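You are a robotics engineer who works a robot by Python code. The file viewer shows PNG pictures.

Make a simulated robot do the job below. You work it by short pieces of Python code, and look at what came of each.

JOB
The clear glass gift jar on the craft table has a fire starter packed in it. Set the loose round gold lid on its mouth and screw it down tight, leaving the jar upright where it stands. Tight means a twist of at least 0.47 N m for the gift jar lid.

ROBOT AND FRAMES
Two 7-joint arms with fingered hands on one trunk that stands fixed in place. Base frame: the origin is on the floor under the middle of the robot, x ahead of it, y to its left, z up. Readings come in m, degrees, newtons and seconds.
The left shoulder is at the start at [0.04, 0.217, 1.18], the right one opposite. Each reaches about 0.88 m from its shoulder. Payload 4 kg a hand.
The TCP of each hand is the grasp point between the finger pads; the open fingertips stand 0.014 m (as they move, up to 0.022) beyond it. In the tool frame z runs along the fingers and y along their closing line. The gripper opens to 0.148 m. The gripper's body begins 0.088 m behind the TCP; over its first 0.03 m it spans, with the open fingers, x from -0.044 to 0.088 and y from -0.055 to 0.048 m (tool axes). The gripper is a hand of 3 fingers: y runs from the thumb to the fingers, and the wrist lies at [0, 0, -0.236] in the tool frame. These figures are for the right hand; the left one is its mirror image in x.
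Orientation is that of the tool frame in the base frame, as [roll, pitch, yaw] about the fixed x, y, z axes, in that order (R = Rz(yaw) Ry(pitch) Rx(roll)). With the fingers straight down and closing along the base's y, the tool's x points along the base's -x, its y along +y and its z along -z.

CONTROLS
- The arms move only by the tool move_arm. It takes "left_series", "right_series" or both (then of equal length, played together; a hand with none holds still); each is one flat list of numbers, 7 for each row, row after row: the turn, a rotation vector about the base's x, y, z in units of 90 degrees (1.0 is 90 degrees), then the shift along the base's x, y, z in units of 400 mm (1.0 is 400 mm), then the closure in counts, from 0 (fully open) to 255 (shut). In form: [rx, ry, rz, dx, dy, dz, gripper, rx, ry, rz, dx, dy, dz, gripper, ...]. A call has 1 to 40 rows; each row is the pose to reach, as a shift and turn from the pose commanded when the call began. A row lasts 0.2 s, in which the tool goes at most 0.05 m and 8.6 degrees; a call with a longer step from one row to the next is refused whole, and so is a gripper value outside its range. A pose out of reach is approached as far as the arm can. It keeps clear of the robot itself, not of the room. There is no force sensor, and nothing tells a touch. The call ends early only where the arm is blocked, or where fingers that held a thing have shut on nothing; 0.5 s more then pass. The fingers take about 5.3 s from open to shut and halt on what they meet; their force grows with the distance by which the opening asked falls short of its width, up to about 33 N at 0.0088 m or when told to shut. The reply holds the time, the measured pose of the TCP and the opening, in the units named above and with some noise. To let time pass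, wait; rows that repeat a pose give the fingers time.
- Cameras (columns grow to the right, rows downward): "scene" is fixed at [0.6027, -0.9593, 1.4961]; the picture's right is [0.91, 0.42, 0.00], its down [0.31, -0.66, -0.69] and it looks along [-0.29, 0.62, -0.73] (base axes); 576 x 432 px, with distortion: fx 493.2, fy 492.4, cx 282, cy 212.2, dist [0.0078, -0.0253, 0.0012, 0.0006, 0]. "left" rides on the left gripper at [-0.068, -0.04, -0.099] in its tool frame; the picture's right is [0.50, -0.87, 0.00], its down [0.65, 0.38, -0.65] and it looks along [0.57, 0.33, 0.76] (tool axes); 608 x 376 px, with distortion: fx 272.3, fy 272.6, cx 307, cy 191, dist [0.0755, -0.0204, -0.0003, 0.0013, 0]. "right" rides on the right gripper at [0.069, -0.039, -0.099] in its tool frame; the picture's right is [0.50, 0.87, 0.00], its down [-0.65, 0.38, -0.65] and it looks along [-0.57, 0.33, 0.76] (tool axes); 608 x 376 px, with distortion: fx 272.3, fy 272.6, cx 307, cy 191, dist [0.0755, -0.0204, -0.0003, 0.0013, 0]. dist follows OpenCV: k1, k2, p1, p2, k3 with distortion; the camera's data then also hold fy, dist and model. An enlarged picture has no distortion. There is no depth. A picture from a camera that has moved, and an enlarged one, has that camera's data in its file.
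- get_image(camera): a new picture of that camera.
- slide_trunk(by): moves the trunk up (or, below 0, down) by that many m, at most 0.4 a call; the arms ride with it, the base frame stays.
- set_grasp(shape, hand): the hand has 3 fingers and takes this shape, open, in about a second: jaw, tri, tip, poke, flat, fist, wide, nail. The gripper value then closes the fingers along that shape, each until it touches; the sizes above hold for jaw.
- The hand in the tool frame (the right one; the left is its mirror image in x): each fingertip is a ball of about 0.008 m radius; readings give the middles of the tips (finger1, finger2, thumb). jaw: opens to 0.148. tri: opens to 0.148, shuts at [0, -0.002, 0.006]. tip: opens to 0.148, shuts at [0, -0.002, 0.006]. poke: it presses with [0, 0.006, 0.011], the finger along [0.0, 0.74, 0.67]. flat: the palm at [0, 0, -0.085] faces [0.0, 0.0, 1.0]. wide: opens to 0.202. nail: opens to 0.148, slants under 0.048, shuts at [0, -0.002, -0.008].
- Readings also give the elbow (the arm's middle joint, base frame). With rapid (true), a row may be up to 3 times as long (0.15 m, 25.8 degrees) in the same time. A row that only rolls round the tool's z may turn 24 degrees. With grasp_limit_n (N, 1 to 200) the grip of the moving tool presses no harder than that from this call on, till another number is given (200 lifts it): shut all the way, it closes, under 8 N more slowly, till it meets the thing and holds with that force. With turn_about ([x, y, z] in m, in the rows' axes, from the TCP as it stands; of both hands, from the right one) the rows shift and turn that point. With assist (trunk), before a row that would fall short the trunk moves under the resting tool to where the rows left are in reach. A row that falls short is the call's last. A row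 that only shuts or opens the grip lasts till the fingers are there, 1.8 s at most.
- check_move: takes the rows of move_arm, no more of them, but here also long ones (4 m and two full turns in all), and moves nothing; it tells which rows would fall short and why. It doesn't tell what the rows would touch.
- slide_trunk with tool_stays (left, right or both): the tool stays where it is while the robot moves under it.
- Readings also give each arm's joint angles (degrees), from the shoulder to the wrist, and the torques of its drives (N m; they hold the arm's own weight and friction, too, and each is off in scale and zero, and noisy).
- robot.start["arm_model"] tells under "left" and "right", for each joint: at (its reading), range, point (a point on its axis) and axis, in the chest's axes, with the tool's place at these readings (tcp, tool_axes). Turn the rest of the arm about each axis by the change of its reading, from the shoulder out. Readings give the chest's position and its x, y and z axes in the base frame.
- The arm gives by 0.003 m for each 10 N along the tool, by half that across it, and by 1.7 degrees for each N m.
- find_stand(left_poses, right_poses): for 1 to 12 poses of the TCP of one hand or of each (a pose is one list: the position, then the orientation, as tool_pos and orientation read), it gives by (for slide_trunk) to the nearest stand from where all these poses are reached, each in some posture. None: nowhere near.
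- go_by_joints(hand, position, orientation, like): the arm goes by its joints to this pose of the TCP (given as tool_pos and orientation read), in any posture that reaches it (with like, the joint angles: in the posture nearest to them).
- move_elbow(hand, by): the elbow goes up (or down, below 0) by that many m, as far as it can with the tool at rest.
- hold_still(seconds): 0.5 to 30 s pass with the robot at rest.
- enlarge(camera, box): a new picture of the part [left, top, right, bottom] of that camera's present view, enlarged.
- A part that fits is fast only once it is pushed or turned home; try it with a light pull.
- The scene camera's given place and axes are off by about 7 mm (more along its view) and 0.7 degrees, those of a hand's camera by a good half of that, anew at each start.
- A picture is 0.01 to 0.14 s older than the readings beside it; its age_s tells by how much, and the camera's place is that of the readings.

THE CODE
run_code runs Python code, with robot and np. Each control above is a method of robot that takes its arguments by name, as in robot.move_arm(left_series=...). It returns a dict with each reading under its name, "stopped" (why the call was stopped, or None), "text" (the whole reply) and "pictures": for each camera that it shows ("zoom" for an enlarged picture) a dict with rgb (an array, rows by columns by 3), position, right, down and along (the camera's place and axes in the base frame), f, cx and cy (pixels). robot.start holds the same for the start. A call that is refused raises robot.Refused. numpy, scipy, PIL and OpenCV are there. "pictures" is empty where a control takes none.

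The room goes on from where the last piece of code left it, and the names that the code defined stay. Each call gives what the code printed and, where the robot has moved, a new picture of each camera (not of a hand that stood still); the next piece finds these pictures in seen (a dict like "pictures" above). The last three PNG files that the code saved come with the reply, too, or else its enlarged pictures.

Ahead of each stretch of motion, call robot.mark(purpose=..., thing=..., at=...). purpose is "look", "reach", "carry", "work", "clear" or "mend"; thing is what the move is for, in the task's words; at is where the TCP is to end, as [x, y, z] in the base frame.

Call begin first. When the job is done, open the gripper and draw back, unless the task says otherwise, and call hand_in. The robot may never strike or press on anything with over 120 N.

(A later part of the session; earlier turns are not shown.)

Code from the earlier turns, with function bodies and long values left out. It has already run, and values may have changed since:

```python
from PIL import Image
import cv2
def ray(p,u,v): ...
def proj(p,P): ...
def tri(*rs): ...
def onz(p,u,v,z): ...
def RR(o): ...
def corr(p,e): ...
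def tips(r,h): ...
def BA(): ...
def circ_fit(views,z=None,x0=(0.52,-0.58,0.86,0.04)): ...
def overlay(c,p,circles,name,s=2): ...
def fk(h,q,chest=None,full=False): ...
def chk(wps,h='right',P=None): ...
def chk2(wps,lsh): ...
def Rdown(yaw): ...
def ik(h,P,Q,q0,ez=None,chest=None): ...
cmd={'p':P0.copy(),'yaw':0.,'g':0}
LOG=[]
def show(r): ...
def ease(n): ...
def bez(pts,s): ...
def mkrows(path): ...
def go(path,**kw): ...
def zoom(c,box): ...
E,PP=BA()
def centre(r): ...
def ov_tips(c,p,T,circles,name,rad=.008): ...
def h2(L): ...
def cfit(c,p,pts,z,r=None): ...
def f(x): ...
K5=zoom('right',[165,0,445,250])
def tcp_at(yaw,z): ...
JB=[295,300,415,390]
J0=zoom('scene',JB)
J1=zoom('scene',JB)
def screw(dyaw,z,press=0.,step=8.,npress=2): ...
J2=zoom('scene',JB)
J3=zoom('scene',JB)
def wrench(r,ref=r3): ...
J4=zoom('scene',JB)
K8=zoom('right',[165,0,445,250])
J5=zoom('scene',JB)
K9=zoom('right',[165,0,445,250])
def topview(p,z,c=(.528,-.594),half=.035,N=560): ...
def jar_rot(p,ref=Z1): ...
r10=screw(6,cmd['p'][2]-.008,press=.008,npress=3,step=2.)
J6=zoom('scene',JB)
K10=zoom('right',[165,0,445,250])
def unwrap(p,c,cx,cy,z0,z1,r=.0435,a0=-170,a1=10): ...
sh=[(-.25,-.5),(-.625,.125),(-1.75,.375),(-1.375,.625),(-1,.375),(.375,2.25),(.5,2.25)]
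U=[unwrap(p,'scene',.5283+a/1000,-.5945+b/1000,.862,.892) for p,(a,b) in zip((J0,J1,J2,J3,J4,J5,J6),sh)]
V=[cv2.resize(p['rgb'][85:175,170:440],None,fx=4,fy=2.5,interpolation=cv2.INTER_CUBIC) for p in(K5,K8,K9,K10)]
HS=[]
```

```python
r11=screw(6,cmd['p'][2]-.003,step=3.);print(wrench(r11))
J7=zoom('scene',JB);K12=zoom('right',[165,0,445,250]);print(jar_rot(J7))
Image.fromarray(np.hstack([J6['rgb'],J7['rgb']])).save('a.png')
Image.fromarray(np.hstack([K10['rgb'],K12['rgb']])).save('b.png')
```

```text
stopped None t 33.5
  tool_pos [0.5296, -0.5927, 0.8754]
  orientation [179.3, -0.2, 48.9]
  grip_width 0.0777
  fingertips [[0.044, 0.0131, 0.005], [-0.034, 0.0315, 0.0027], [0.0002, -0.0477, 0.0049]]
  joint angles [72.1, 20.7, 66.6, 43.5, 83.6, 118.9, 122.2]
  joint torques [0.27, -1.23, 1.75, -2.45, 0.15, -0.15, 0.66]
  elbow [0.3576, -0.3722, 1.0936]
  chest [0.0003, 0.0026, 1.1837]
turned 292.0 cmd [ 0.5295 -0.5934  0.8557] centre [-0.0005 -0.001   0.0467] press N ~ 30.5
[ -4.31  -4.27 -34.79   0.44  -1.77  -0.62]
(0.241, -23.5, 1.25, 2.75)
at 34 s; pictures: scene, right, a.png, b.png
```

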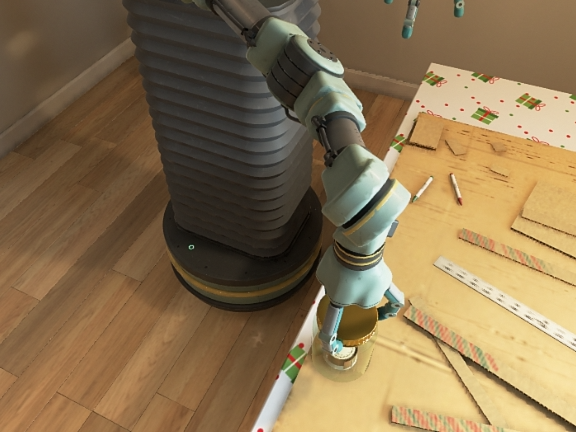

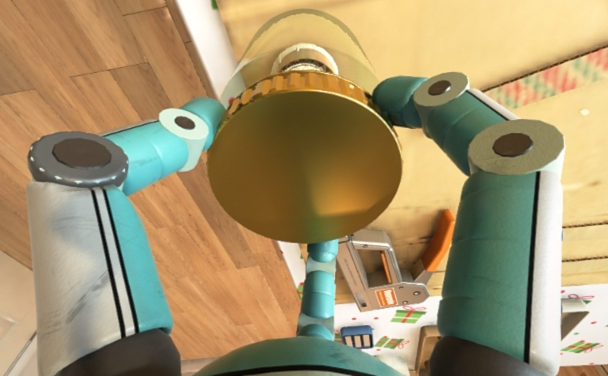

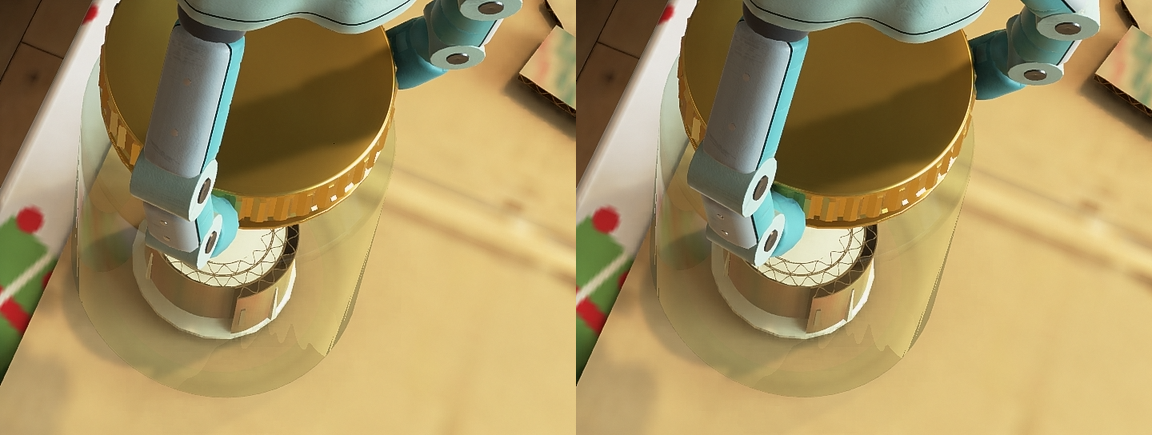

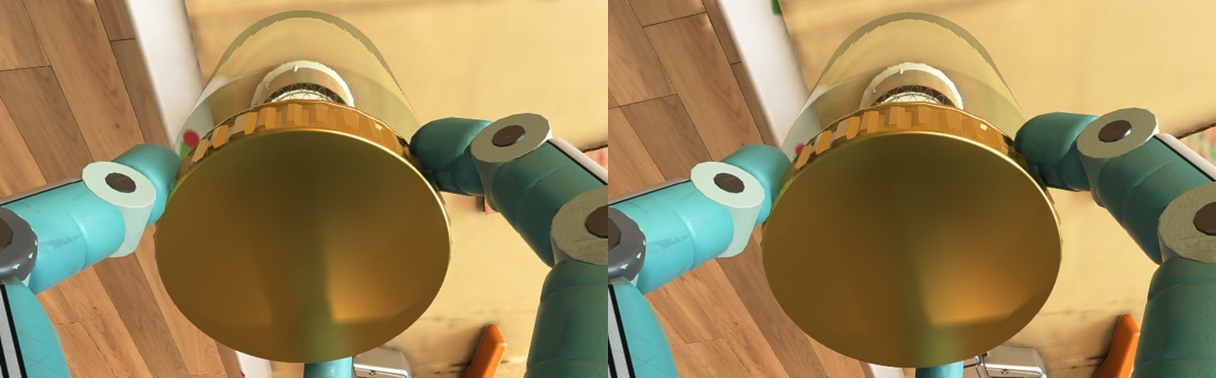

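```python
y0=cmd['yaw'];z0=cmd['p'][2]
path=[(tcp_at(y0+5*a,z0+(.877-z0)*a),y0+5*a,255) for a in np.arange(1,7)/6]
p1=path[-1][0];y1=y0+5
path+=[(p1,y1,55)]
path+=[(p1+[0,0,.11*a],y1,55*(1-a)) for a in ease(9)]
robot.mark(purpose='clear',thing='gold lid',at=path[-1][0].tolist())
r12=go(path)
J8=zoom('scene',JB);print(jar_rot(J8));K13=zoom('right',[205,0,405,160])
Image.fromarray(np.hstack([J7['rgb'],J8['rgb']])).save('a.png')
Image.fromarray(K13['rgb']).save('b.png')
```

```text
stopped None t 38.3
  tool_pos [0.5294, -0.5952, 0.986]
  orientation [-180.0, 0.0, 53.1]
  grip_width 0.1478
  fingertips [[0.0712, 0.0408, 0.0064], [-0.0711, 0.041, 0.0057], [0.0005, -0.0816, 0.0057]]
  joint angles [83.8, 19.9, 64.1, 47.5, 64.4, 134.2, 104.5]
  joint torques [14.92, -0.03, -6.77, 0.86, 0.14, 0.02, 0.06]
  elbow [0.3724, -0.3671, 1.1568]
  chest [0.0049, -0.0021, 1.1839]
(0.475, -21.0, -0.25, 1.75)
at 38 s; pictures: scene, right, left, a.png, b.png
```

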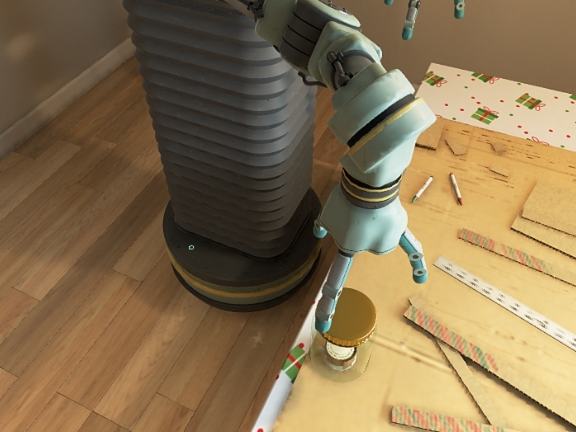

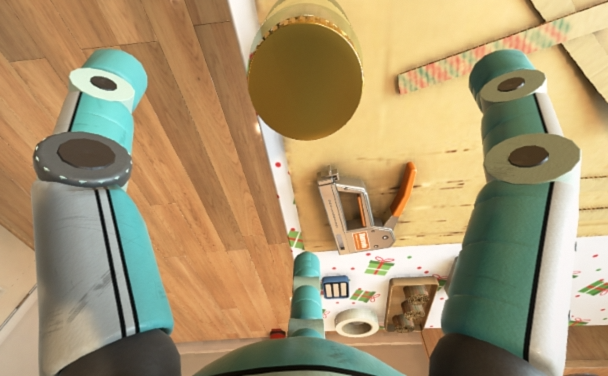

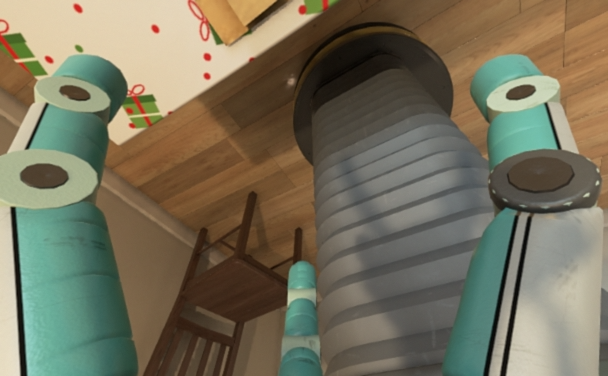

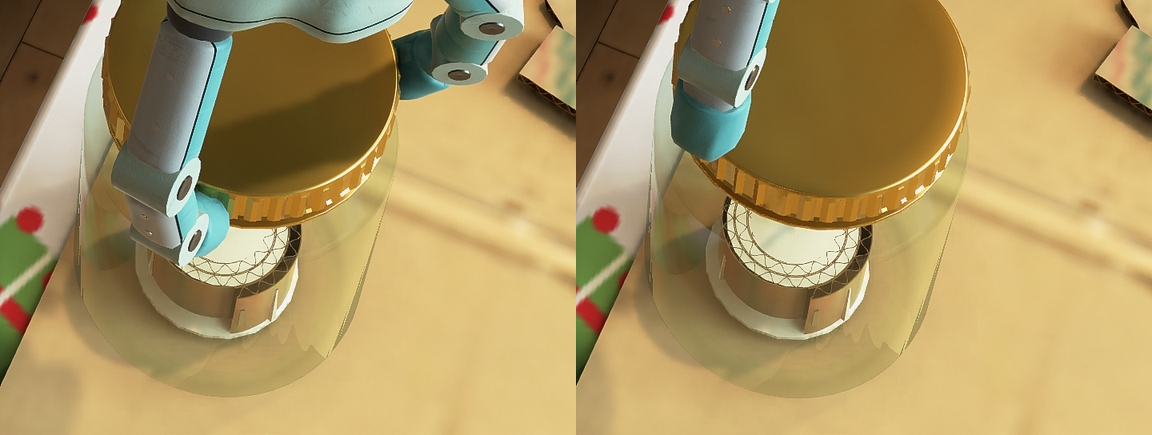

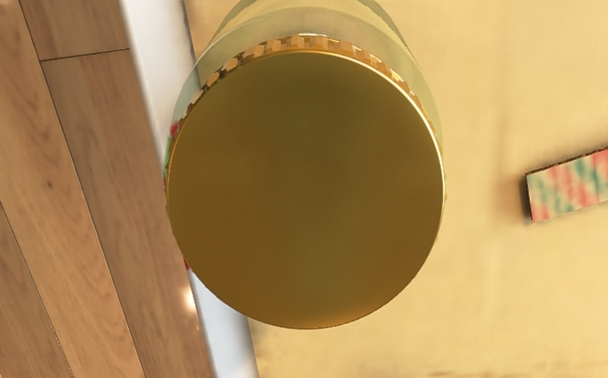

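```python
U=[]
for p in(J5,J6,J7,J8):
    _,a,dx,dy=jar_rot(p)
    U.append(unwrap(p,'scene',.5283+dx/1000,-.5945+dy/1000,.862,.892,a0=-120+a+21,a1=-20+a+21))
Image.fromarray(np.vstack(U)).save('a.png')
```

```text
at 38 s; pictures: a.png
```

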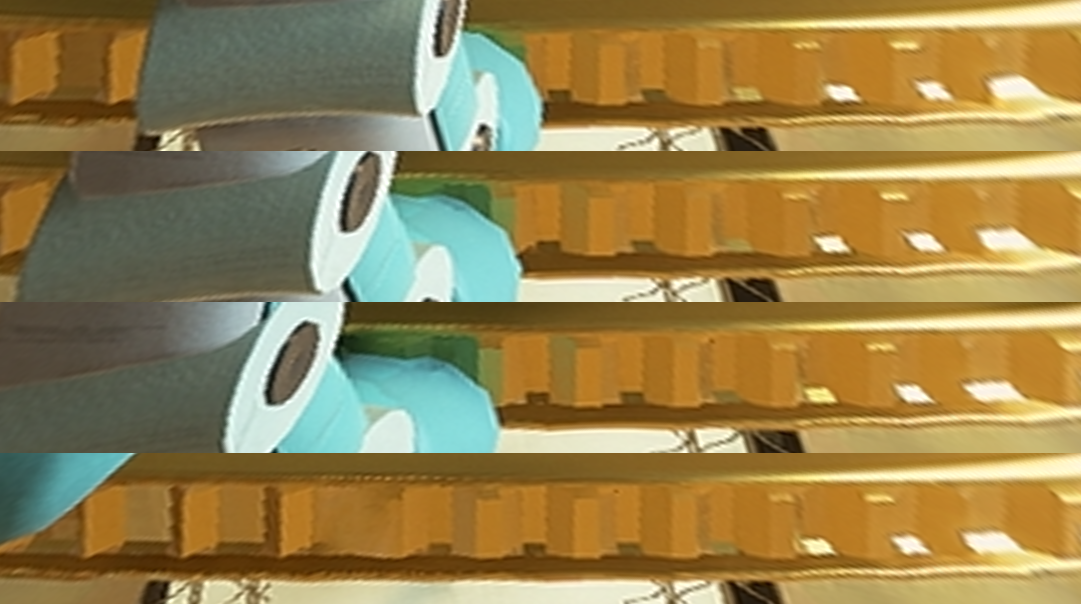

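Request:
hand_in()

```text
Handed in.
```

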